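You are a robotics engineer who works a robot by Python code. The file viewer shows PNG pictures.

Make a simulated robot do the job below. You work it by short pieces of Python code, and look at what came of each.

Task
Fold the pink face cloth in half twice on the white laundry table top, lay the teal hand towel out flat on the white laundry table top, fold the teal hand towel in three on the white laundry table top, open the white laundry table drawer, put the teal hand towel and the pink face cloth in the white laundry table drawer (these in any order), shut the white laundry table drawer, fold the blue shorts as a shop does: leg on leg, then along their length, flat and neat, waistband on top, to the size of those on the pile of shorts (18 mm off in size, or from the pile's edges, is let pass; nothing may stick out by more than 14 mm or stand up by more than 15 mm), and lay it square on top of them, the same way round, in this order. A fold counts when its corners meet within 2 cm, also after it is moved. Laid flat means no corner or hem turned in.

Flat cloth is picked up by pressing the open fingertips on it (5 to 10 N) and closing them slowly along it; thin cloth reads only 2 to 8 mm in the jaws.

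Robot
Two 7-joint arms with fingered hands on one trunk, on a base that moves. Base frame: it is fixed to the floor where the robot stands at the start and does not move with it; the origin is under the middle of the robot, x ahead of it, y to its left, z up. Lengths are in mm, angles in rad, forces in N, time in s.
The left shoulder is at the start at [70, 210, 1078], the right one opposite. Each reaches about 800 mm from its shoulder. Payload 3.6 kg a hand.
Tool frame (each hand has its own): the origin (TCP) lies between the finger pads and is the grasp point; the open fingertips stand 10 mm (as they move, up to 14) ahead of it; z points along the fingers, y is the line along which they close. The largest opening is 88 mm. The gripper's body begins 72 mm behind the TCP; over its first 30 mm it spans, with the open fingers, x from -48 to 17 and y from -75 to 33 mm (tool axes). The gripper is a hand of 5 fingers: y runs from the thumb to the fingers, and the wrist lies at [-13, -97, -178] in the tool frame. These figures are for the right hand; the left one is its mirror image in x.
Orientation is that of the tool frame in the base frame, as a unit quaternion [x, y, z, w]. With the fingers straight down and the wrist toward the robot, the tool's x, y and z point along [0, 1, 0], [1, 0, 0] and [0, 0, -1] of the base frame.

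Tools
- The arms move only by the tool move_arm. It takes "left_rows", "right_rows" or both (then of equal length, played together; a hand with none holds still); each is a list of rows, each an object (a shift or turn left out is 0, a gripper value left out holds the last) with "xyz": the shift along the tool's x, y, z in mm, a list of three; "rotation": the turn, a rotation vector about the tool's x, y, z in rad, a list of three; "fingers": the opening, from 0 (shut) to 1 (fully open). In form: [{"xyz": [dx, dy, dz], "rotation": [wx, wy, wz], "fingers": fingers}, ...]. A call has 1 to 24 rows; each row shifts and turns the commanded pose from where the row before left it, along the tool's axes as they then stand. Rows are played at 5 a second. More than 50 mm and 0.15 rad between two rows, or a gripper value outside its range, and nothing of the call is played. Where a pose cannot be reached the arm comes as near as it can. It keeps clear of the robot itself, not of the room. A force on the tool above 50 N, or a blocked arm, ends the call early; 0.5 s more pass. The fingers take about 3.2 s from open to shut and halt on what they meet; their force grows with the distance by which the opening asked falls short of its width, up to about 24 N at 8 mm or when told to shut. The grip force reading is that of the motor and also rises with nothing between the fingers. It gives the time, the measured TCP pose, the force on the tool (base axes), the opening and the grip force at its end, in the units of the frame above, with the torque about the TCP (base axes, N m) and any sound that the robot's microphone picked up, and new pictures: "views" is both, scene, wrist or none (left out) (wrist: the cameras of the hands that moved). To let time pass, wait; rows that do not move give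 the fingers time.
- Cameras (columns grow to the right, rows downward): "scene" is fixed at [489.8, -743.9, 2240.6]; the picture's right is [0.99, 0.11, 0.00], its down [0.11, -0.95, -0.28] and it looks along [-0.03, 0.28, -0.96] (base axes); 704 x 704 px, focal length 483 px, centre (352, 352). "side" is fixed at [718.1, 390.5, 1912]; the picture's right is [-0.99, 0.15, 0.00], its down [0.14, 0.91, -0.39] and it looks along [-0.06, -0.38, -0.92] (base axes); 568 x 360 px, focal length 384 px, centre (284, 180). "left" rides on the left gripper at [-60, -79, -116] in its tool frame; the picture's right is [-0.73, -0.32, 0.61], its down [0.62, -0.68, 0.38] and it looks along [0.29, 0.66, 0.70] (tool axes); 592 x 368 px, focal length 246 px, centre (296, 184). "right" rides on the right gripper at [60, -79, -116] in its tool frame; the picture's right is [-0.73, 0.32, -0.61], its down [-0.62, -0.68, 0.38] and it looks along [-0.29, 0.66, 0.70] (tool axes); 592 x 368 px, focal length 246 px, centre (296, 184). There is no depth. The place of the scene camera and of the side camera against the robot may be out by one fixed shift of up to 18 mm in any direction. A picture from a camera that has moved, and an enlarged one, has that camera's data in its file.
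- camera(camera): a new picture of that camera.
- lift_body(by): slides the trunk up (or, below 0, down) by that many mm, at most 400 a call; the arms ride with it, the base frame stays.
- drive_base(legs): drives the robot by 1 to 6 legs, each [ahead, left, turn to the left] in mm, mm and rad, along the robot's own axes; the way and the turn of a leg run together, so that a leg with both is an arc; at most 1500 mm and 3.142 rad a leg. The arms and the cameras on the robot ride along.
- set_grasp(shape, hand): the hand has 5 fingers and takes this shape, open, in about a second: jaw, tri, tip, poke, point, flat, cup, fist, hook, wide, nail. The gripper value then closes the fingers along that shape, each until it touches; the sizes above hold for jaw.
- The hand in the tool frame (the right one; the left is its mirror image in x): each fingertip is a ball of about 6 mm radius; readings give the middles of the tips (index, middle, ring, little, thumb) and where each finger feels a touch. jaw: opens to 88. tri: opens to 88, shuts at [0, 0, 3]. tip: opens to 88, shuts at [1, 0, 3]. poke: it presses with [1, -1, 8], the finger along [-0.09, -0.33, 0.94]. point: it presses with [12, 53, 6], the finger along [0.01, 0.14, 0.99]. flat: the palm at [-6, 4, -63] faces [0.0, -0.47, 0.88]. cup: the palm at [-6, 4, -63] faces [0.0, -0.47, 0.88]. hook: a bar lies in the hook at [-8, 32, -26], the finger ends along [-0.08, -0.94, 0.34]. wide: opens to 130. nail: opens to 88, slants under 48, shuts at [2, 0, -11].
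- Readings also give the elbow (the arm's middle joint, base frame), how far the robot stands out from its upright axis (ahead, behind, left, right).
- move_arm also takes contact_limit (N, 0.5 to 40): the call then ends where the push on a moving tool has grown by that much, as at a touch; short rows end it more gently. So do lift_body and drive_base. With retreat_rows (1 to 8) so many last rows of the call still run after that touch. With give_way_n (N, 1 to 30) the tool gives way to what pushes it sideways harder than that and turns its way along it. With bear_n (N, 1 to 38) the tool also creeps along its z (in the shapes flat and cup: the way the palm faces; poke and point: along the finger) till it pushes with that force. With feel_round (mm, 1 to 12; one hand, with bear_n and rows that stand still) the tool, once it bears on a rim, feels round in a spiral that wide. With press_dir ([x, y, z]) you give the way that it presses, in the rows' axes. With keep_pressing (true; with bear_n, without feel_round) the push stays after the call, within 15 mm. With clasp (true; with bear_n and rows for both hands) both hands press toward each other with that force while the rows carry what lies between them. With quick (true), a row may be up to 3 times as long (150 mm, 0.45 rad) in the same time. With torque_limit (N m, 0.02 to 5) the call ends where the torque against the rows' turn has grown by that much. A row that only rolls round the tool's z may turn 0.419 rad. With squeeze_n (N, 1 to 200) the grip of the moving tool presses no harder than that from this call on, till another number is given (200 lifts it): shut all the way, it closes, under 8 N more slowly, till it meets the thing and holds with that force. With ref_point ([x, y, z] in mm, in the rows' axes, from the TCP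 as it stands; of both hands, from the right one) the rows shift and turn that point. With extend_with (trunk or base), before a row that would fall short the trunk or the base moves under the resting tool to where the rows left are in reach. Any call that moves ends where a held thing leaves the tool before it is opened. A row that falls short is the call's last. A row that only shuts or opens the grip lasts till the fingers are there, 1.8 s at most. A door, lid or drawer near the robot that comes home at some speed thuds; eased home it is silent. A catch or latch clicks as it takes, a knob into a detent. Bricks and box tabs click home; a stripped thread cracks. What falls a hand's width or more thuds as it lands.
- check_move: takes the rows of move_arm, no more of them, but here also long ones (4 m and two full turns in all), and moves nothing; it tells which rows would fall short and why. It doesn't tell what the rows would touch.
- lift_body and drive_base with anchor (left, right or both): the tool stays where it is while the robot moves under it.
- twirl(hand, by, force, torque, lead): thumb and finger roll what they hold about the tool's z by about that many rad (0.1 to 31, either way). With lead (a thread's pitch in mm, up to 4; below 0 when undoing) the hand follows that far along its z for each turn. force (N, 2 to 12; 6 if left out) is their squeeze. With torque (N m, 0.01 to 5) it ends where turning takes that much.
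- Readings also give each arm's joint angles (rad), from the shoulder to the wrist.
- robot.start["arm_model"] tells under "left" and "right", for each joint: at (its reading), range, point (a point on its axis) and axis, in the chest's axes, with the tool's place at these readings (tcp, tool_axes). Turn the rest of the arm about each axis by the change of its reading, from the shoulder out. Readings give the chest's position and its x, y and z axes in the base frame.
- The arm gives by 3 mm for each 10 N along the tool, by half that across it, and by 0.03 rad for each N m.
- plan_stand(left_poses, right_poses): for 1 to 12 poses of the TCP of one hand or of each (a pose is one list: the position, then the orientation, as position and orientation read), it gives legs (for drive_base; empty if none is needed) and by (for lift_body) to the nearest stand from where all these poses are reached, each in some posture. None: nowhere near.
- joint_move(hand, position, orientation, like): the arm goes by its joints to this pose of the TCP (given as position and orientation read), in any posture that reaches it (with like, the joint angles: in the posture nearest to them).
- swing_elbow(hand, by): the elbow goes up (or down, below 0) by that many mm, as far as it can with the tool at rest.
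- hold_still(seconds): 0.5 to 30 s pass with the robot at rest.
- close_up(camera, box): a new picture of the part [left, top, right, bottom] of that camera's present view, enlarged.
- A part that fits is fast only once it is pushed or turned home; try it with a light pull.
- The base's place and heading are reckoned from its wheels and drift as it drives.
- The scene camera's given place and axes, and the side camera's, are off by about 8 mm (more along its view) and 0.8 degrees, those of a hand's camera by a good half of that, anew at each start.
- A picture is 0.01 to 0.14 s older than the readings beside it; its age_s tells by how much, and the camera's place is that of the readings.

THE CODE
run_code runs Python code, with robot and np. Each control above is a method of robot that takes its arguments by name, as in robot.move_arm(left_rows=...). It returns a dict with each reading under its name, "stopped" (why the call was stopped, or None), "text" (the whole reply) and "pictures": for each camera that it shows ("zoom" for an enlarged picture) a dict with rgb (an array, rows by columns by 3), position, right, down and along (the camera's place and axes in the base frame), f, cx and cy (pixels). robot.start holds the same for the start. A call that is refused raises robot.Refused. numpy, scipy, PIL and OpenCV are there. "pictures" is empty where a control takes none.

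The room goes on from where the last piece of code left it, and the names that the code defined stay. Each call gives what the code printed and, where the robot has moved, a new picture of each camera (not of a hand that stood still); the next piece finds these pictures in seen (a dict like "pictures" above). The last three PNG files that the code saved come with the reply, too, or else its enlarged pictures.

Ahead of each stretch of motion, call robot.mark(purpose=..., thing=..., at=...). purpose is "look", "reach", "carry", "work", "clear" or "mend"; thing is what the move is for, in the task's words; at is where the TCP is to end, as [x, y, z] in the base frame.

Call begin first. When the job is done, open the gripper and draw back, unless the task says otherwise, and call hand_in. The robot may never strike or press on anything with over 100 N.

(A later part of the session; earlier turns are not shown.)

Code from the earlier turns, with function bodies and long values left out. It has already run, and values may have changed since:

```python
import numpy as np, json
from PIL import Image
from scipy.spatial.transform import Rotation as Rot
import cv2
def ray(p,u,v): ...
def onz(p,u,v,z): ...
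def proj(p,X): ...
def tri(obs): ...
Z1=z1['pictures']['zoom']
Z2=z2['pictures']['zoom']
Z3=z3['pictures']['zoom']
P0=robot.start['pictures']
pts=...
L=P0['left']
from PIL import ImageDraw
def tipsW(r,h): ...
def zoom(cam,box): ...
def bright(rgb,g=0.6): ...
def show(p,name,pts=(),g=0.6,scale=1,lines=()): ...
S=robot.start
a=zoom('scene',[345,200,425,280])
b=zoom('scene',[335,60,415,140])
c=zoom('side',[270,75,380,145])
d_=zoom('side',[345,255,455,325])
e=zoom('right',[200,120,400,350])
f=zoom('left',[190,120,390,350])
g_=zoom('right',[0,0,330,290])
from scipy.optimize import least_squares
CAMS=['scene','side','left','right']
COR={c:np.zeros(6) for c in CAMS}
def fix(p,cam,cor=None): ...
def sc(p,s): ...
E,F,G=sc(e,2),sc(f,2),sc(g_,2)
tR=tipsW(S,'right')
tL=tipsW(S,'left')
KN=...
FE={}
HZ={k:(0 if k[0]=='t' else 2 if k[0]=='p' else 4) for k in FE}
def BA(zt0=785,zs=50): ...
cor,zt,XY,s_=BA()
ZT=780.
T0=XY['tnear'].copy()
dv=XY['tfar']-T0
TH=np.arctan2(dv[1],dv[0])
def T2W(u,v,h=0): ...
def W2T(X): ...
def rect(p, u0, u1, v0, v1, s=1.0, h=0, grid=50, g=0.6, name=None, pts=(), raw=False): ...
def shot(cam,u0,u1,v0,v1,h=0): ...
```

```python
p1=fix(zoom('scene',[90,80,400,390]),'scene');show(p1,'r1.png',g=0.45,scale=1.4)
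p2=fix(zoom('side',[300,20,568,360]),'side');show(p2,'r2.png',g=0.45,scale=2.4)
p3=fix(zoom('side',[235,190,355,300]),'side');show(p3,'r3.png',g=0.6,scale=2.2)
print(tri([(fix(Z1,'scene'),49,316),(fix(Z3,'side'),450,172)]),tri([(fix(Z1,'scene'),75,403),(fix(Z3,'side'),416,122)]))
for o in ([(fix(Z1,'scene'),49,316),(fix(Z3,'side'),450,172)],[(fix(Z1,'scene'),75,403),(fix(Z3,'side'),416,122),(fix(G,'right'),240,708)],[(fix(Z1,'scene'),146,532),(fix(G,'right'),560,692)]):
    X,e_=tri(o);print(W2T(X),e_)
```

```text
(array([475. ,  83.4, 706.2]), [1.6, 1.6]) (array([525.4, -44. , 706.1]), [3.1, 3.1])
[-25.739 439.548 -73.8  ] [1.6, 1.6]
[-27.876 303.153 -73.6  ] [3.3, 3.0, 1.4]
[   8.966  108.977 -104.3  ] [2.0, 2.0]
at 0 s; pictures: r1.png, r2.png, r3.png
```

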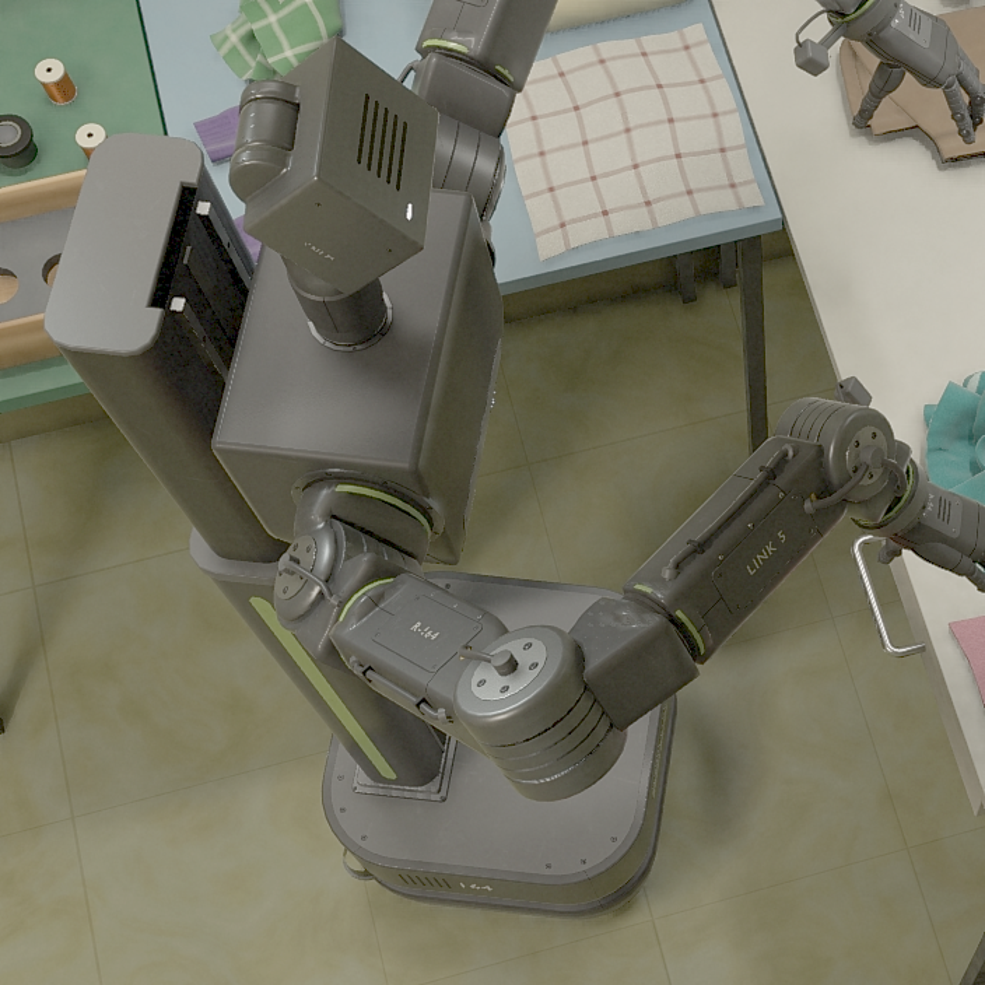

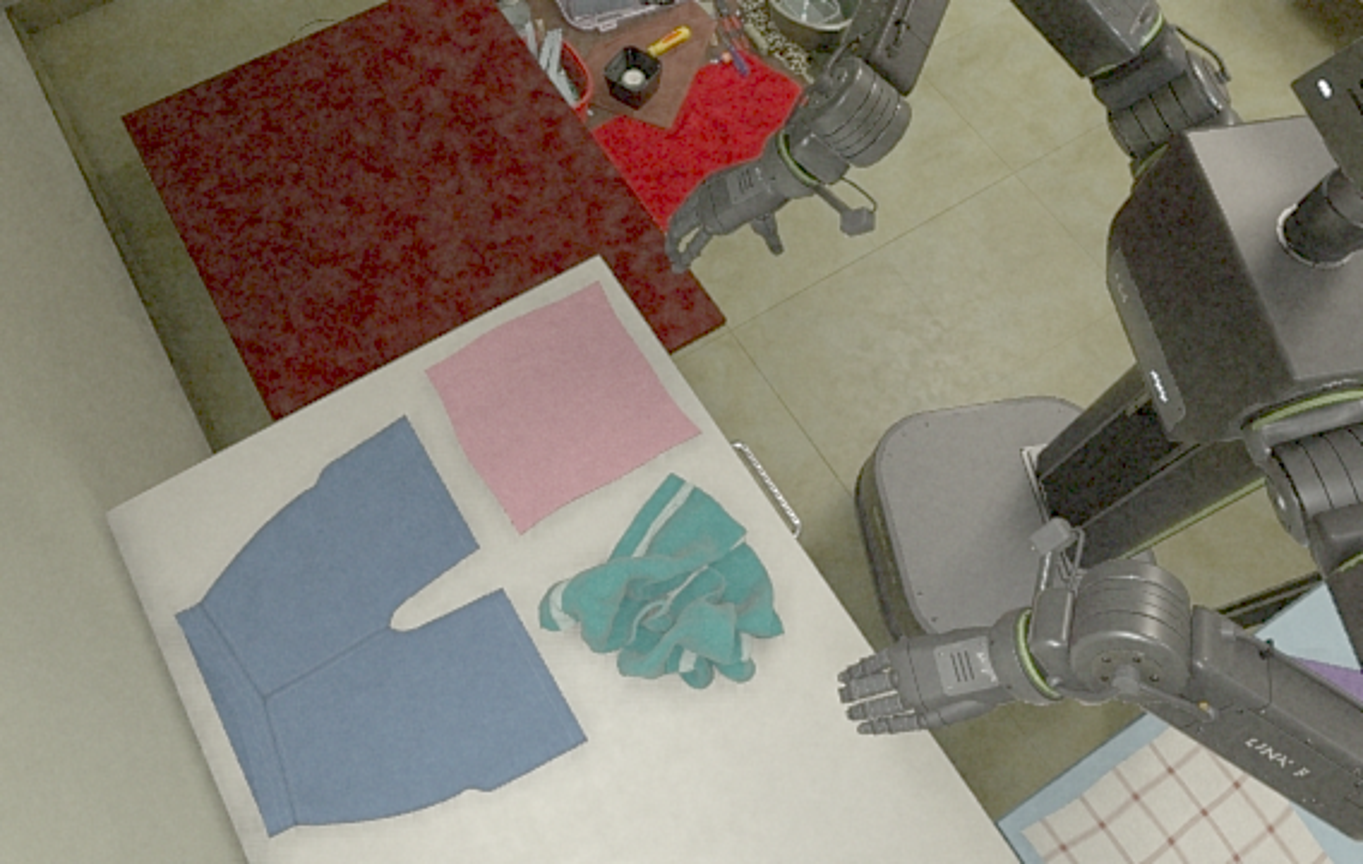

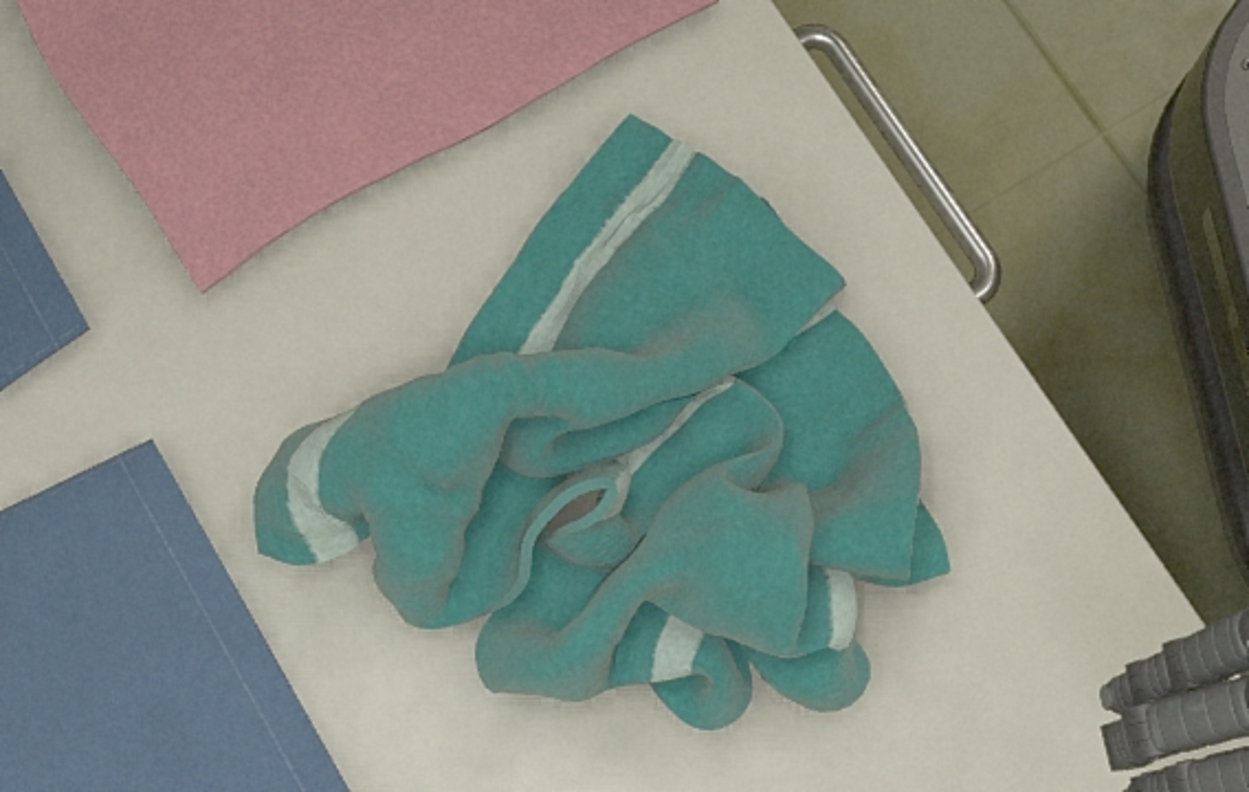

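```python
AM=robot.start['arm_model']
def fk(h,q):
    m=AM[h];Rm=np.eye(3);t=np.zeros(3);P=[];A=[]
    for i in range(7):
        a=np.array(m['axis'][i]);a=a/np.linalg.norm(a);p=np.array(m['point'][i])
        P.append(Rm@p+t);A.append(Rm@a)
        Ri=Rot.from_rotvec(a*(q[i]-m['at'][i])).as_matrix()
        t=t+Rm@(p-Ri@p);Rm=Rm@Ri
    return Rm@np.array(m['tcp'])+t,Rm@np.array(m['tool_axes']).T,np.array(P),np.array(A)
def ik(h,pos,Rt,q0=None,it=80):
    m=AM[h];rg=np.array(m['range']);q=np.array(m['at'] if q0 is None else q0,float)
    mid=rg.mean(1);hw=(rg[:,1]-rg[:,0])/2
    for k in range(it):
        p,Rm,P,A=fk(h,q)
        e=np.r_[(pos-p)/300,Rot.from_matrix(Rt@Rm.T).as_rotvec()]
        J=np.r_[np.cross(A,p-P).T/300,A.T]
        Ji=J.T@np.linalg.inv(J@J.T+1e-3*np.eye(6))
        x=(q-mid)/hw
        dq=Ji@e+(np.eye(7)-Ji@J)@(-0.25*x**5)*(k<it-10)
        n=np.abs(dq).max();dq*=min(1,0.3/max(n,1e-9))
        q=np.clip(q+dq,rg[:,0],rg[:,1])
    p,Rm,P,A=fk(h,q)
    return q,np.linalg.norm(pos-p),np.linalg.norm(Rot.from_matrix(Rt@Rm.T).as_rotvec()),np.min(np.minimum(q-rg[:,0],rg[:,1]-q)),P
RD=np.array([[0,1,0],[1,0,0],[0,0,-1.]]).T
def Rz(a):return Rot.from_euler('z',a).as_matrix()
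def Ry(a):return Rot.from_euler('y',a).as_matrix()
def Rx(a):return Rot.from_euler('x',a).as_matrix()
def ORT(yaw=0,pitch=0,roll=0):
    # in table axes, degrees. yaw: tool y (thumb->fingers) turned left of +u; pitch>0: fingertips swing toward tool y; roll>0: fingertips swing to the left
    return Rz(np.radians(yaw))@Ry(-np.radians(pitch))@Rx(np.radians(roll))@RD
def test(h,stand,uvh,o,q0=None):
    su,sv,sa,sz=stand
    pos=Rz(-sa)@(np.array([uvh[0]-su,uvh[1]-sv,uvh[2]+ZT-sz],float));Rt=Rz(-sa)@ORT(*o)
    q,ep,er,mg,P=ik(h,pos,Rt,q0)
    el=Rz(sa)@P[3]+[su,sv,sz-ZT]
    return '%s %s %s err %.0f %.2f margin %.2f q %s elbow %s'%(h[0],uvh,o,ep,er,mg,q.round(2),el.round())
for st in [(-380,250,0,1078),(-380,250,0,1200),(-330,250,0,1200)]:
    print(st)
    for h,p_,o in [('right',(265,50,10),(0,0)),('left',(265,270,10),(0,0)),('right',(30,50,15),(0,35)),('left',(30,270,15),(0,35)),('right',(30,50,15),(0,0)),('left',(30,270,15),(0,0)),
      ('right',(90,50,10),(90,0)),('right',(90,270,10),(90,30)),('left',(90,270,10),(-90,0)),('left',(90,50,10),(-90,0)),('left',(90,50,10),(0,0)),('right',(80,310,10),(0,0)),('left',(80,540,10),(0,0)),('left',(300,720,10),(0,0)),('left',(150,720,380),(0,40)),('right',(150,230,380),(0,40))]:
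        print(test(h,st,p_,o))
```

```text
(-380, 250, 0, 1078)
r (265, 50, 10) (0, 0) err 0 0.00 margin 0.43 q [ 1.3   0.69 -1.5   1.41  0.88 -0.99  0.91] elbow [ -66. -133.  232.]
l (265, 270, 10) (0, 0) err 0 0.00 margin 0.33 q [ 1.39  0.24 -1.66  1.22  0.85 -1.08  1.2 ] elbow [-13. 506. 243.]
r (30, 50, 15) (0, 35) err 0 0.00 margin 0.04 q [-0.1   1.   -0.69  2.47 -0.57 -1.11  1.35] elbow [-308. -209.  116.]
l (30, 270, 15) (0, 35) err 0 0.00 margin 0.25 q [-0.23  0.04 -0.74  2.26 -0.9  -1.03  0.69] elbow [-362.  453.   -6.]
r (30, 50, 15) (0, 0) err 0 0.00 margin 0.10 q [ 1.25  1.16 -1.67  2.41  0.54 -1.28  1.44] elbow [-171. -230.  249.]
l (30, 270, 15) (0, 0) err 0 0.00 margin 0.10 q [ 1.78  0.3  -2.16  2.21  0.79 -1.32  2.15] elbow [-16. 526. 347.]
r (90, 50, 10) (90, 0) err 0 0.00 margin 0.34 q [ 1.17  1.02 -1.39  1.7   1.91 -1.07 -1.07] elbow [-139. -207.  231.]
r (90, 270, 10) (90, 30) err 0 0.00 margin 0.82 q [ 1.28  0.64 -1.75  1.61 -0.49  0.51  1.6 ] elbow [ -62. -122.  218.]
l (90, 270, 10) (-90, 0) err 0 0.00 margin 0.46 q [ 1.23  0.6  -1.47  1.69  1.64 -0.96 -0.61] elbow [-58. 610. 212.]
l (90, 50, 10) (-90, 0) err 0 0.00 margin 0.34 q [ 1.26 -0.06 -1.49  1.17  1.5  -0.94 -0.44] elbow [-22. 411. 207.]
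l (90, 50, 10) (0, 0) err 0 0.00 margin 0.08 q [ 1.56 -0.32 -1.94  1.29  0.99 -1.3   1.8 ] elbow [-30. 338. 286.]
r (80, 310, 10) (0, 0) err 0 0.00 margin 0.15 q [ 1.71  0.08 -2.07  1.84  0.91 -1.26  2.  ] elbow [ -6.  41. 329.]
l (80, 540, 10) (0, 0) err 0 0.00 margin 0.34 q [ 1.04  1.33 -1.39  2.18  0.71 -1.    1.09] elbow [-223.  751.  253.]
l (300, 720, 10) (0, 0) err 0 0.00 margin 0.46 q [ 1.23  0.7  -1.1   0.5   1.42 -0.84 -0.33] elbow [-70. 637. 228.]
l (150, 720, 380) (0, 40) err 0 0.00 margin 0.65 q [ 1.67  1.59 -1.17  1.8   1.35 -0.76  0.32] elbow [-292.  767.  312.]
r (150, 230, 380) (0, 40) err 0 0.00 margin 0.10 q [ 2.45  0.4  -1.95  2.04  0.91 -1.31  1.81] elbow [-118.  -57.  517.]
(-380, 250, 0, 1200)
r (265, 50, 10) (0, 0) err 0 0.00 margin 0.60 q [ 0.99  0.55 -1.33  1.15  0.67 -0.81  0.84] elbow [-77. -97. 275.]
l (265, 270, 10) (0, 0) err 0 0.00 margin 0.48 q [ 1.05  0.12 -1.41  0.91  0.53 -0.93  1.06] elbow [-43. 467. 271.]
r (30, 50, 15) (0, 35) err 0 0.00 margin 0.44 q [-0.17  0.84 -0.78  2.08 -0.93 -0.88  1.62] elbow [-329. -175.  199.]
l (30, 270, 15) (0, 35) err 0 0.00 margin 0.52 q [-0.19  0.19 -0.8   1.9  -1.12 -0.89  1.22] elbow [-351.  496.  117.]
r (30, 50, 15) (0, 0) err 0 0.00 margin 0.28 q [ 0.66  1.03 -1.38  2.15  0.2  -1.14  1.39] elbow [-197. -210.  280.]
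l (30, 270, 15) (0, 0) err 2 0.01 margin 0.00 q [ 1.16  0.41 -1.94  1.97  0.35 -1.41  1.88] elbow [-48. 556. 295.]
r (90, 50, 10) (90, 0) err 0 0.00 margin 0.43 q [ 0.85  0.87 -1.26  1.47  1.79 -0.99 -1.27] elbow [-141. -178.  283.]
r (90, 270, 10) (90, 30) err 0 0.00 margin 0.77 q [ 0.93  0.5  -1.57  1.25 -0.56  0.64  1.36] elbow [-84. -82. 252.]
l (90, 270, 10) (-90, 0) err 0 0.00 margin 0.53 q [ 0.93  0.5  -1.38  1.46  1.5  -0.89 -0.83] elbow [-82. 583. 257.]
l (90, 50, 10) (-90, 0) err 0 0.00 margin 0.23 q [ 1.11 -0.17 -1.67  0.84 -1.48  0.72  2.42] elbow [-48. 378. 285.]
l (90, 50, 10) (0, 0) err 0 0.00 margin 0.09 q [ 0.97 -0.32 -1.65  1.    0.36 -1.31  1.55] elbow [-80. 337. 260.]
r (80, 310, 10) (0, 0) err 0 0.00 margin 0.08 q [ 1.18  0.14 -1.89  1.61  0.48 -1.33  1.81] elbow [-32.  25. 294.]
l (80, 540, 10) (0, 0) err 0 0.00 margin 0.58 q [ 0.69  1.16 -1.31  1.93  0.39 -0.82  1.19] elbow [-214.  730.  312.]
l (300, 720, 10) (0, 0) err 43 0.03 margin 0.06 q [ 1.08  0.47 -1.11  0.09  1.76 -0.65 -0.73] elbow [-54. 576. 299.]
l (150, 720, 380) (0, 40) err 0 0.00 margin 0.58 q [ 1.4   1.72 -1.32  1.93  1.01 -0.37  0.64] elbow [-328.  767.  431.]
r (150, 230, 380) (0, 40) err 0 0.00 margin 0.00 q [ 2.27  0.31 -2.13  2.18  0.63 -1.41  2.13] elbow [-75. -32. 602.]
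(-330, 250, 0, 1200)
r (265, 50, 10) (0, 0) err 0 0.00 margin 0.53 q [ 0.94  0.69 -1.37  1.43  0.56 -0.89  1.02] elbow [ -52. -134.  276.]
l (265, 270, 10) (0, 0) err 0 0.00 margin 0.35 q [ 1.04  0.25 -1.51  1.24  0.47 -1.06  1.27] elbow [  1. 509. 268.]
r (30, 50, 15) (0, 35) err 0 0.00 margin 0.36 q [-0.35  0.86 -0.75  2.16 -1.07 -0.92  1.68] elbow [-315. -181.  211.]
l (30, 270, 15) (0, 35) err 0 0.00 margin 0.51 q [-0.33  0.22 -0.84  1.97 -1.24 -0.91  1.27] elbow [-341.  504.  126.]
r (30, 50, 15) (0, 0) err 0 0.00 margin 0.22 q [ 0.48  1.09 -1.32  2.29  0.07 -1.2   1.43] elbow [-178. -220.  276.]
l (30, 270, 15) (0, 0) err 15 0.07 margin 0.00 q [ 1.3   0.3  -2.17  2.1   0.38 -1.41  2.16] elbow [ 22. 529. 324.]
r (90, 50, 10) (90, 0) err 0 0.00 margin 0.51 q [ 0.77  0.99 -1.26  1.69  1.73 -0.91 -1.18] elbow [-123. -203.  290.]
r (90, 270, 10) (90, 30) err 0 0.00 margin 0.92 q [ 0.92  0.6  -1.63  1.49 -0.57  0.49  1.37] elbow [ -50. -110.  255.]
l (90, 270, 10) (-90, 0) err 0 0.00 margin 0.06 q [ 1.64  0.3  -2.5   1.68 -0.21  0.13  1.59] elbow [ 36. 534. 419.]
l (90, 50, 10) (-90, 0) err 0 0.00 margin 0.15 q [ 1.46 -0.25 -2.32  1.15 -0.82  0.27  2.47] elbow [ 26. 363. 370.]
l (90, 50, 10) (0, 0) err 0 0.00 margin 0.01 q [ 1.04 -0.3  -1.82  1.2   0.47 -1.4   1.76] elbow [-20. 343. 271.]
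r (80, 310, 10) (0, 0) err 0 0.00 margin 0.01 q [ 1.25  0.1  -2.04  1.76  0.5  -1.4   2.01] elbow [ 26.  36. 312.]
l (80, 540, 10) (0, 0) err 0 0.00 margin 0.42 q [ 0.57  1.26 -1.3   2.09  0.25 -0.85  1.32] elbow [-191.  744.  325.]
l (300, 720, 10) (0, 0) err 0 0.00 margin 0.58 q [ 0.93  0.74 -1.01  0.61  1.44 -0.63 -0.34] elbow [-59. 649. 288.]
l (150, 720, 380) (0, 40) err 0 0.00 margin 0.44 q [ 1.46  1.88 -1.38  2.07  1.06 -0.35  0.6 ] elbow [-329.  760.  434.]
r (150, 230, 380) (0, 40) err 1 0.00 margin 0.00 q [ 2.48  0.2  -2.22  2.34  0.75 -1.41  2.35] elbow [-61.   1. 650.]
at 0 s; pictures: none, as the robot has not moved
```

```python
for st in [(-430,180,0,1078),(-430,180,0,1140)]:
    print(st)
    for h,p_,o in [('right',(255,55,10),(0,0)),('left',(255,265,10),(0,0)),('right',(160,55,110),(0,15)),('left',(160,265,110),(0,15)),('right',(60,55,15),(0,30)),('left',(60,265,15),(0,30)),('right',(0,55,15),(0,30)),('left',(0,265,15),(0,30)),
      ('right',(90,260,10),(90,0)),('right',(90,70,10),(90,30)),('right',(90,10,20),(90,30))]:
        print(test(h,st,p_,o))
from scipy.spatial.transform import Slerp
from scipy.interpolate import PchipInterpolator, CubicSpline
ST={'r':robot.start}
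LAST=dict(robot.start)
def upd(r):
    for k,v in r.items():
        if k not in('pictures',): LAST[k]=v
    return r
# reckoned frame = true frame moved by DR (dx,dy,dz,dtheta about the table point DRC)
DR={'t':np.zeros(3),'a':0.0}
def T2B(p):
    X=T2W(*p);c=T2W(150,300,0)
    return Rz(DR['a'])@(X-c)+c+DR['t']
def B2W(X):
    c=T2W(150,300,0)
    return Rz(-DR['a'])@(np.array(X,float)-DR['t']-c)+c
def B2T(X): return W2T(B2W(X))
def OB(o): return Rz(TH+DR['a'])@(ORT(*o) if not isinstance(o,np.ndarray) else o)
def cur(h): return np.array(LAST[h+'_position'],float),Rot.from_quat(LAST[h+'_orientation']).as_matrix()
def curT(h):
    p,Rm=cur(h);M=Rz(-TH-DR['a'])@Rm@RD.T
    y,pi_,r=Rot.from_matrix(M).as_euler('ZYX',degrees=True)
    return B2T(p),np.array([y,-pi_,r])
def tipsT(h): return np.array([B2T(X) for X in tipsW(LAST,h)])
def rep(r=None,hs=('left','right')):
    if r is not None and r.get('stopped'): print('STOPPED:',r['stopped'])
    for h in hs:
        p,o=curT(h);print(h,'T',p.round(1),'o',o.round(1),'F',LAST[h+'_force'],'w',LAST[h+'_gripper_width'],'g',LAST[h+'_grasp_force'],'q',np.round(LAST[h+'_joint angles'],2))
    print('t',LAST['time'],'chest z',LAST['chest position'][2])
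def rows_from(h,poses,start=None):
    p,Rm=start or cur(h);rows=[]
    for P,Rn,fg in poses:
        row={'xyz':(Rm.T@(P-p)).round(3).tolist(),'rotation':Rot.from_matrix(Rm.T@Rn).as_rotvec().round(5).tolist()}
        if fg is not None: row['fingers']=float(np.clip(fg,0,1))
        rows.append(row);p,Rm=P,Rn
    return rows
def dense(h,wps,N=400):
    # wps: (uvh, (yaw,pitch,roll) or None, fingers or None); smooth curve from the present pose
    p0,o0=curT(h);P=[p0];O=[o0];Fg=[None]
    for w in wps:
        P.append(np.array(w[0],float));o=O[-1] if len(w)<2 or w[1] is None else np.array(list(w[1])+[0]*(3-len(w[1])),float)
        O.append(o);Fg.append(w[2] if len(w)>2 else None)
    return np.array(P),np.array(O),Fg
def plan(W,step=40,rstep=0.12,n=None,ease=True):
    D={h:dense(h,w) for h,w in W.items()}
    K=len(next(iter(D.values()))[0])
    seg=np.zeros(K-1)
    for h,(P,O,Fg) in D.items():
        for i in range(K-1):
            a=np.linalg.norm(Rot.from_matrix(ORT(*O[i]).T@ORT(*O[i+1])).as_rotvec())
            seg[i]=max(seg[i],np.linalg.norm(P[i+1]-P[i])/step,a/rstep,1e-3)
    s=np.r_[0,np.cumsum(seg)]
    nn=n or max(1,int(np.ceil(s[-1]*(1.18 if ease else 1)))+(1 if ease else 0))
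    while True:
        t=np.arange(1,nn+1)/nn
        if ease and nn>2:
            w=np.minimum(1,np.minimum(np.arange(1,nn+1),np.arange(nn,0,-1))/2.2);t=np.cumsum(w)/w.sum()
        ss=t*s[-1];out={};ok=True
        for h,(P,O,Fg) in D.items():
            Pi=PchipInterpolator(s,P)(ss);Oi=PchipInterpolator(s,O)(ss)
            poses=[]
            for j in range(nn):
                k=min(K-1,int(np.searchsorted(s,ss[j]-1e-9)))
                poses.append((T2B(Pi[j]),OB(tuple(Oi[j])),Fg[k]))
            rows=rows_from(h,poses);out[h+'_rows']=rows
            if max(np.linalg.norm(r['xyz']) for r in rows)>49 or max(np.linalg.norm(r['rotation']) for r in rows)>0.148: ok=False
        if ok: return out
        nn+=1
def chk(out):
    n=len(next(iter(out.values())))
    if n>24:
        o2={}
        for k,rows in out.items():
            m=int(np.ceil(n/24));new=[]
            for i in range(0,n,m):
                p=np.zeros(3);Rm=np.eye(3)
                for r in rows[i:i+m]: p=p+Rm@np.array(r['xyz']);Rm=Rm@Rot.from_rotvec(r['rotation']).as_matrix()
                new.append({'xyz':p.tolist(),'rotation':Rot.from_matrix(Rm).as_rotvec().tolist()})
            o2[k]=new
        out=o2
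    r=robot.check_move(**out);print(n,'rows:',r['text'][:600]);return r
def play(out,**kw):
    n=len(next(iter(out.values())));m=int(np.ceil(n/24));c=int(np.ceil(n/m))
    for i in range(0,n,c):
        r=upd(robot.move_arm(**{k:v[i:i+c] for k,v in out.items()},**kw))
        if r['stopped']: break
    return r
def mark(purpose,thing,p): robot.mark(purpose=purpose,thing=thing,at=[float(x) for x in T2B(p).round(0)])
def standT():
    x,y,a=LAST['robot x, y, heading'];return np.r_[B2T([x,y,0])[:2],a-TH-DR['a']]
def leg_to(u,v,a):
    x,y,hd=LAST['robot x, y, heading'];X=T2B((u,v,0));th=a+TH+DR['a']-hd
    d=(Rz(-hd)@(X-np.array([x,y,0])))[:2]
    if abs(th)>1e-4:
        V=np.array([[np.sin(th)/th,-(1-np.cos(th))/th],[(1-np.cos(th))/th,np.sin(th)/th]]);d=np.linalg.solve(V,d)
    return [float(round(d[0],1)),float(round(d[1],1)),float(round(th,4))]
print(standT(),leg_to(-430,180,0));rep()
```

```text
(-430, 180, 0, 1078)
r (255, 55, 10) (0, 0) err 0 0.00 margin 0.42 q [ 1.33  0.41 -1.51  1.12  0.89 -0.99  0.9 ] elbow [ -78. -126.  230.]
l (255, 265, 10) (0, 0) err 0 0.00 margin 0.41 q [ 1.34  0.31 -1.53  1.07  0.88 -1.01  0.95] elbow [-70. 457. 231.]
r (160, 55, 110) (0, 15) err 0 0.00 margin 0.23 q [ 1.59  0.73 -1.73  1.91  0.63 -1.18  1.44] elbow [-115. -214.  298.]
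l (160, 265, 110) (0, 15) err 0 0.00 margin 0.21 q [ 1.65  0.61 -1.8   1.87  0.65 -1.21  1.54] elbow [-95. 541. 313.]
r (60, 55, 15) (0, 30) err 0 0.00 margin 0.20 q [ 0.21  0.57 -0.72  2.23 -0.34 -1.21  0.96] elbow [-286. -179.   39.]
l (60, 265, 15) (0, 30) err 0 0.00 margin 0.26 q [ 0.07  0.24 -0.58  2.19 -0.45 -1.16  0.68] elbow [-318.  448.   -1.]
r (0, 55, 15) (0, 30) err 0 0.00 margin 0.11 q [-0.18  0.32 -0.48  2.4  -0.45 -1.1   0.63] elbow [-390. -114.    3.]
l (0, 265, 15) (0, 30) err 0 0.00 margin 0.16 q [-0.2   0.12 -0.52  2.36 -0.56 -1.08  0.52] elbow [-399.  413.   -7.]
r (90, 260, 10) (90, 0) err 0 0.00 margin 0.43 q [ 1.26  0.23 -1.45  1.27  1.65 -0.99 -0.66] elbow [-71. -72. 209.]
r (90, 70, 10) (90, 30) err 0 0.00 margin 0.25 q [ 0.78  0.68 -0.86  1.34  2.1  -1.16 -1.39] elbow [-171. -206.  133.]
r (90, 10, 20) (90, 30) err 0 0.00 margin 0.16 q [ 0.81  0.79 -0.87  1.29  2.22 -1.25 -1.48] elbow [-181. -232.  152.]
(-430, 180, 0, 1140)
r (255, 55, 10) (0, 0) err 0 0.00 margin 0.50 q [ 1.17  0.34 -1.4   0.99  0.76 -0.91  0.85] elbow [ -86. -108.  249.]
l (255, 265, 10) (0, 0) err 0 0.00 margin 0.49 q [ 1.18  0.25 -1.42  0.94  0.74 -0.93  0.9 ] elbow [-79. 438. 250.]
r (160, 55, 110) (0, 15) err 0 0.00 margin 0.24 q [ 1.33  0.72 -1.61  1.86  0.44 -1.17  1.42] elbow [-120. -211.  301.]
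l (160, 265, 110) (0, 15) err 0 0.00 margin 0.20 q [ 1.4   0.6  -1.69  1.82  0.45 -1.21  1.51] elbow [-98. 540. 311.]
r (60, 55, 15) (0, 30) err 0 0.00 margin 0.36 q [ 0.13  0.56 -0.76  2.08 -0.48 -1.05  1.09] elbow [-305. -177.   95.]
l (60, 265, 15) (0, 30) err 0 0.00 margin 0.39 q [ 0.06  0.34 -0.68  2.04 -0.55 -1.03  0.92] elbow [-322.  476.   67.]
r (0, 55, 15) (0, 30) err 0 0.00 margin 0.28 q [-0.16  0.47 -0.61  2.24 -0.6  -1.    0.95] elbow [-384. -156.   79.]
l (0, 265, 15) (0, 30) err 0 0.00 margin 0.32 q [-0.19  0.28 -0.61  2.19 -0.67 -0.97  0.83] elbow [-396.  457.   62.]
r (90, 260, 10) (90, 0) err 0 0.00 margin 0.46 q [ 1.12  0.18 -1.41  1.16  1.57 -0.95 -0.77] elbow [-84. -58. 232.]
r (90, 70, 10) (90, 30) err 0 0.00 margin 0.44 q [ 1.05  0.7  -1.51  1.17 -0.49  0.97  1.34] elbow [-142. -208.  237.]
r (90, 10, 20) (90, 30) err 0 0.00 margin 0.14 q [ 0.75  0.7  -0.86  1.12  2.19 -1.27 -1.63] elbow [-179. -211.  190.]
[-497.692  546.04    -0.4  ] [140.0, -347.6, 0.4003]
left T [ 76.1 638.6 304.5] o [-22.8  -0.    0. ] F [0.0, 0.0, 0.0] w 87.6 g 0.0 q [ 2.64  1.14 -2.25  1.94  1.64 -1.25  0.72]
right T [-27.4 224.6 280.9] o [-22.8  -0.2  -0. ] F [0.0, 0.0, 0.0] w 87.6 g 0.1 q [ 2.29  0.6  -2.    1.76  1.56 -1.18  1.14]
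t 0.0 chest z 1077.9
at 0 s; pictures: none, as the robot has not moved
```

```python
leg=leg_to(-440,170,0);print(leg)
mark('reach','pink face cloth',(118,56,281))
r=upd(robot.drive_base(legs=[leg]));rep(r);print(standT());print(r['text'])
```

```text
[132.2, -359.5, 0.4003]
STOPPED: stopped in leg 1: the robot was blocked (the scanner: something stands in the base's way); the commanded pose is now the measured one
left T [ 53.6 481.2 304.6] o [-1. -0.  0.] F [-0.2, 0.8, 1.0] w 87.6 g 0.1 q [ 2.64  1.14 -2.24  1.94  1.64 -1.25  0.72]
right T [111.9  58.5 280.9] o [-1.  -0.1 -0.1] F [0.3, 0.0, -0.4] w 87.6 g 0.1 q [ 2.29  0.6  -2.    1.75  1.56 -1.18  1.14]
t 6.9 chest z 1077.9
[-443.88   184.244   -0.013]
time: 6.9
left_position: [532.0, 152.5, 1084.6]
left_orientation: [0.561, 0.828, 0.0, 0.0]
left_force: [-0.2, 0.8, 1.0]
left_ft_torque: [-0.11, 0.06, -0.04]
left_gripper_width: 87.6
left_grasp_force: 0.1
left_shape: jaw
left_fingertips: [[-4.7, 48.7, 1.6], [9.3, 49.7, 2.5], [22.8, 50.0, 1.0], [36.2, 48.0, -16.5], [0.4, -49.8, 1.1]]
left_joint angles: [2.644, 1.143, -2.244, 1.937, 1.637, -1.248, 0.724]
left_elbow: [156.0, 189.0, 1200.0]
right_position: [749.3, -214.7, 1060.9]
right_orientation: [0.561, 0.828, -0.001, 0.0]
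right_force: [0.3, 0.0, -0.4]
right_ft_torque: [0.03, 0.01, 0.02]
right_gripper_width: 87.6
right_grasp_force: 0.1
right_shape: jaw
right_fingertips: [[5.6, 49.2, 2.0], [-8.9, 50.0, 3.0], [-23.4, 50.3, -0.5], [-36.5, 48.0, -15.8], [0.5, -49.8, 1.3]]
right_joint angles: [2.292, 0.599, -2.002, 1.752, 1.562, -1.178, 1.143]
right_elbow: [583.0, -546.0, 1246.0]
trunk travel left (down, up): [-614.0, 326.0]
robot x, y, heading: [188.2, -313.8, 0.384]
stands out: [620.0, 270.0, 560.0, 430.0]
chest position: [191.8, -313.1, 1077.9]
chest axes: [[0.9282, 0.3721, -0.0025], [-0.3721, 0.9282, -0.0007], [0.0021, 0.0016, 1.0]]
stops so far: 1
stopped in leg 1: the robot was blocked (the scanner: something stands in the base's way); the commanded pose is now the measured one
at 7 s; pictures: scene, right, left, side
```

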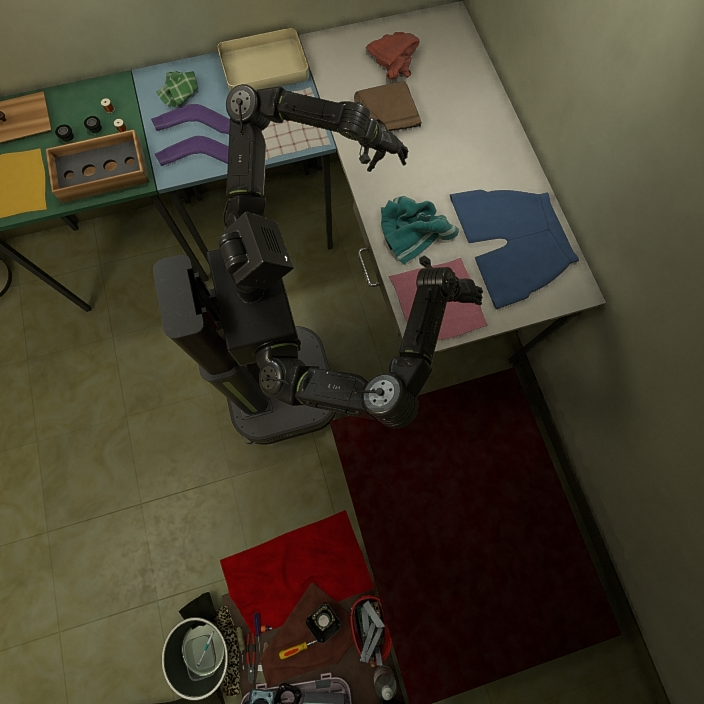

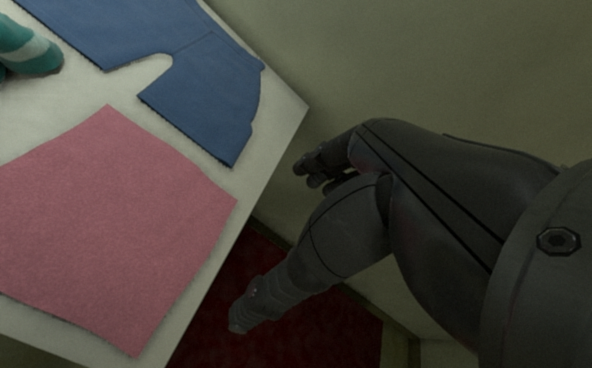

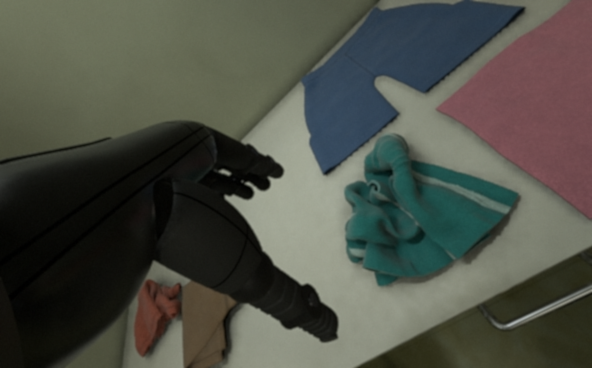

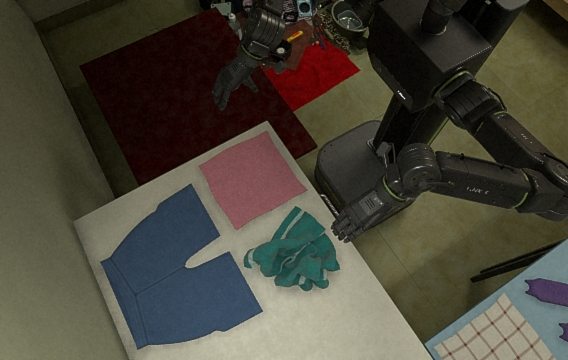

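```python
S1=dict(LAST)
PILE=shot('scene',80,360,770,1050,20)
rect(PILE,80,360,770,1050,s=3.4,h=20,name='t3.png')
R1=robot.camera(camera='right')['pictures']['right'];L1=robot.camera(camera='left')['pictures']['left']
kp=[W2T(v) for v in XY.values()]
def handfix(p,h):
    q=fix(p,h);q['position']=B2W(q['position'])
    for k in('right','down','along'): q[k]=Rz(-DR['a'])@q[k]
    return q
show(handfix(R1,'right'),'e.png',[T2W(*k,2) for k in kp],scale=2.2)
show(handfix(L1,'left'),'f.png',[T2W(*k,2) for k in kp],scale=2.2)
```

```text
at 7 s; pictures: t3.png, e.png, f.png
```

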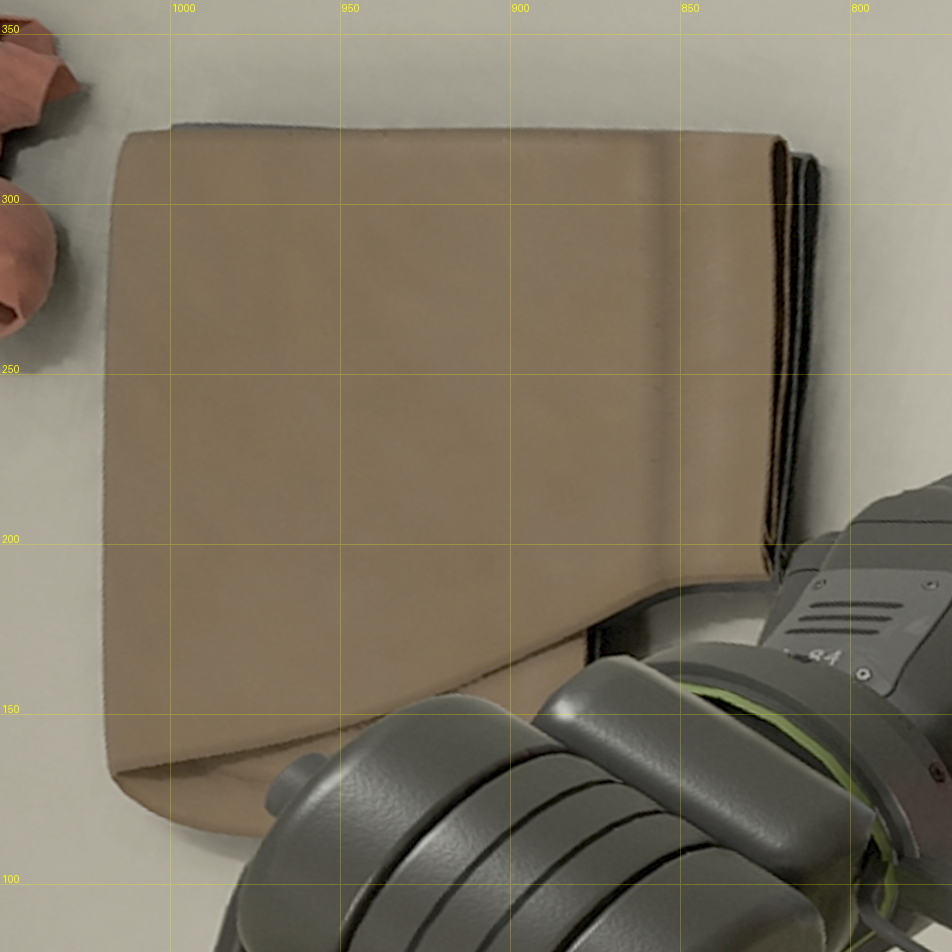

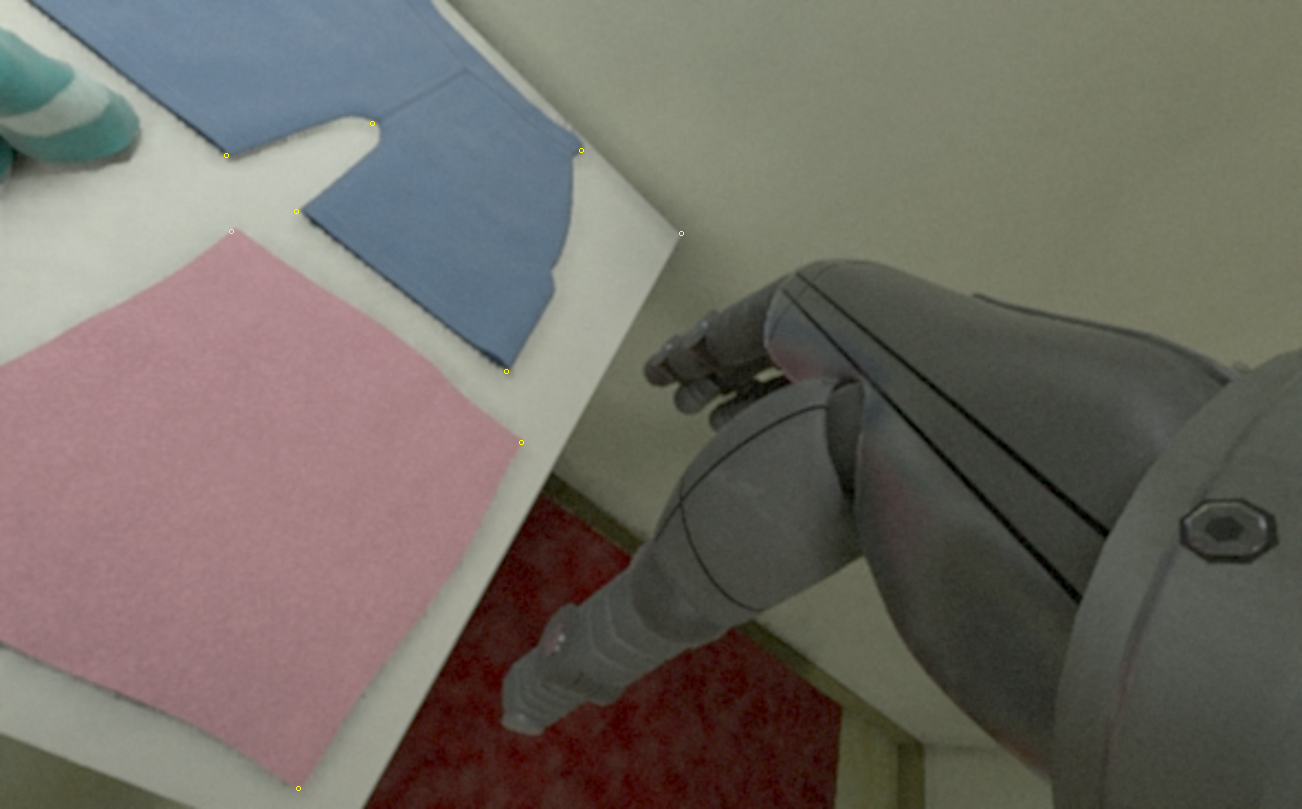

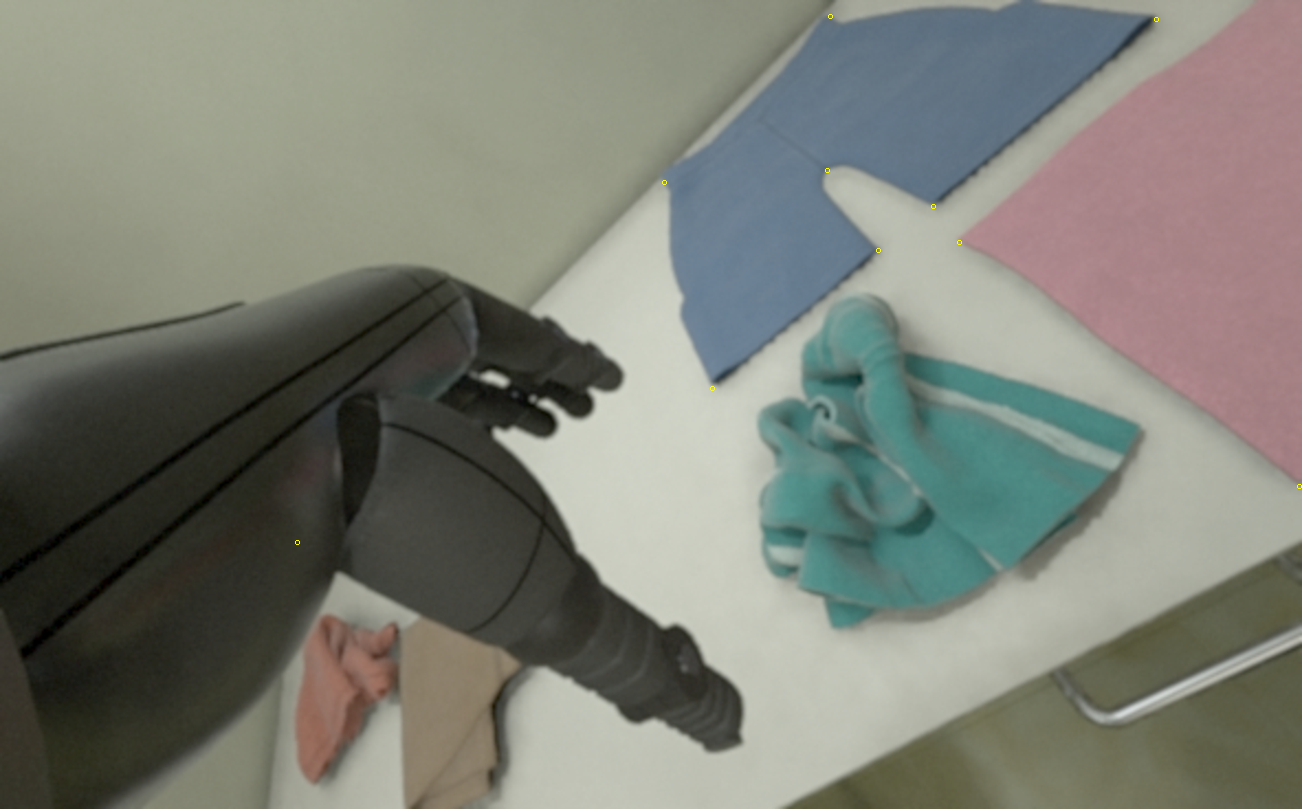

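```python
out=plan({'right':[((200,56,160),(0,0),0.4),((248,54,40),(0,0),0.4)],'left':[((190,310,190),(0,0),0.4),((248,262,40),(0,0),0.4)]})
c_=chk(out)
mark('reach','pink face cloth',(248,54,40))
r=play(out);rep(r)
r=upd(robot.hold_still(seconds=0.5));rep(r)
print(tipsT('right').round(1),tipsT('left').round(1))
R2=robot.camera(camera='right')['pictures']['right'];L2=robot.camera(camera='left')['pictures']['left'];S2=dict(LAST)
show(handfix(R2,'right'),'e.png',[T2W(*k,2) for k in kp]+list(tipsW(LAST,'right')),scale=2.2)
show(handfix(L2,'left'),'f.png',[T2W(*k,2) for k in kp]+list(tipsW(LAST,'left')),scale=2.2)
```

```text
14 rows: every row is in reach
left fingertips at the last pose, as now bent (base frame): [[843.0, 39.0, 819.0], [838.0, 52.0, 818.0], [833.0, 65.0, 821.0], [826.0, 76.0, 837.0], [749.0, 5.0, 820.0]]
right fingertips at the last pose, as now bent (base frame): [[919.0, -143.0, 819.0], [925.0, -156.0, 818.0], [931.0, -169.0, 821.0], [934.0, -182.0, 837.0], [830.0, -187.0, 820.0]]
left T [247.7 261.7  40.6] o [ 0.1 -0.2  0. ] F [-0.3, 0.8, 0.8] w 35.4 g 0.2 q [ 1.72  0.26 -2.14  1.13  1.31 -0.78  1.15]
right T [247.2  53.1  40.4] o [ 0.1 -0.1  0.1] F [0.4, -0.6, 0.0] w 34.8 g 0.0 q [ 1.71  0.34 -2.12  1.15  1.31 -0.74  1.05]
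t 10.8 chest z 1078.2
left T [247.7 261.7  40.7] o [ 0.1 -0.2  0. ] F [-0.3, 0.7, 1.1] w 35.4 g 0.2 q [ 1.72  0.26 -2.14  1.13  1.31 -0.78  1.15]
right T [247.3  53.   40.6] o [ 0.1 -0.1  0.2] F [0.3, -0.4, -0.3] w 34.8 g 0.0 q [ 1.71  0.34 -2.12  1.15  1.31 -0.74  1.05]
t 11.3 chest z 1078.2
[[270.3  58.7  37.7]
 [271.   44.   37.3]
 [271.1  30.1  39.7]
 [273.1  17.1  50.6]
 [223.6  53.4  37.7]] [[270.4 256.6  37.5]
 [271.  271.2  37. ]
 [271.8 284.4  40.1]
 [273.5 298.   50.4]
 [224.  261.7  38.7]]
at 11 s; pictures: scene, right, left, side, e.png, f.png
```

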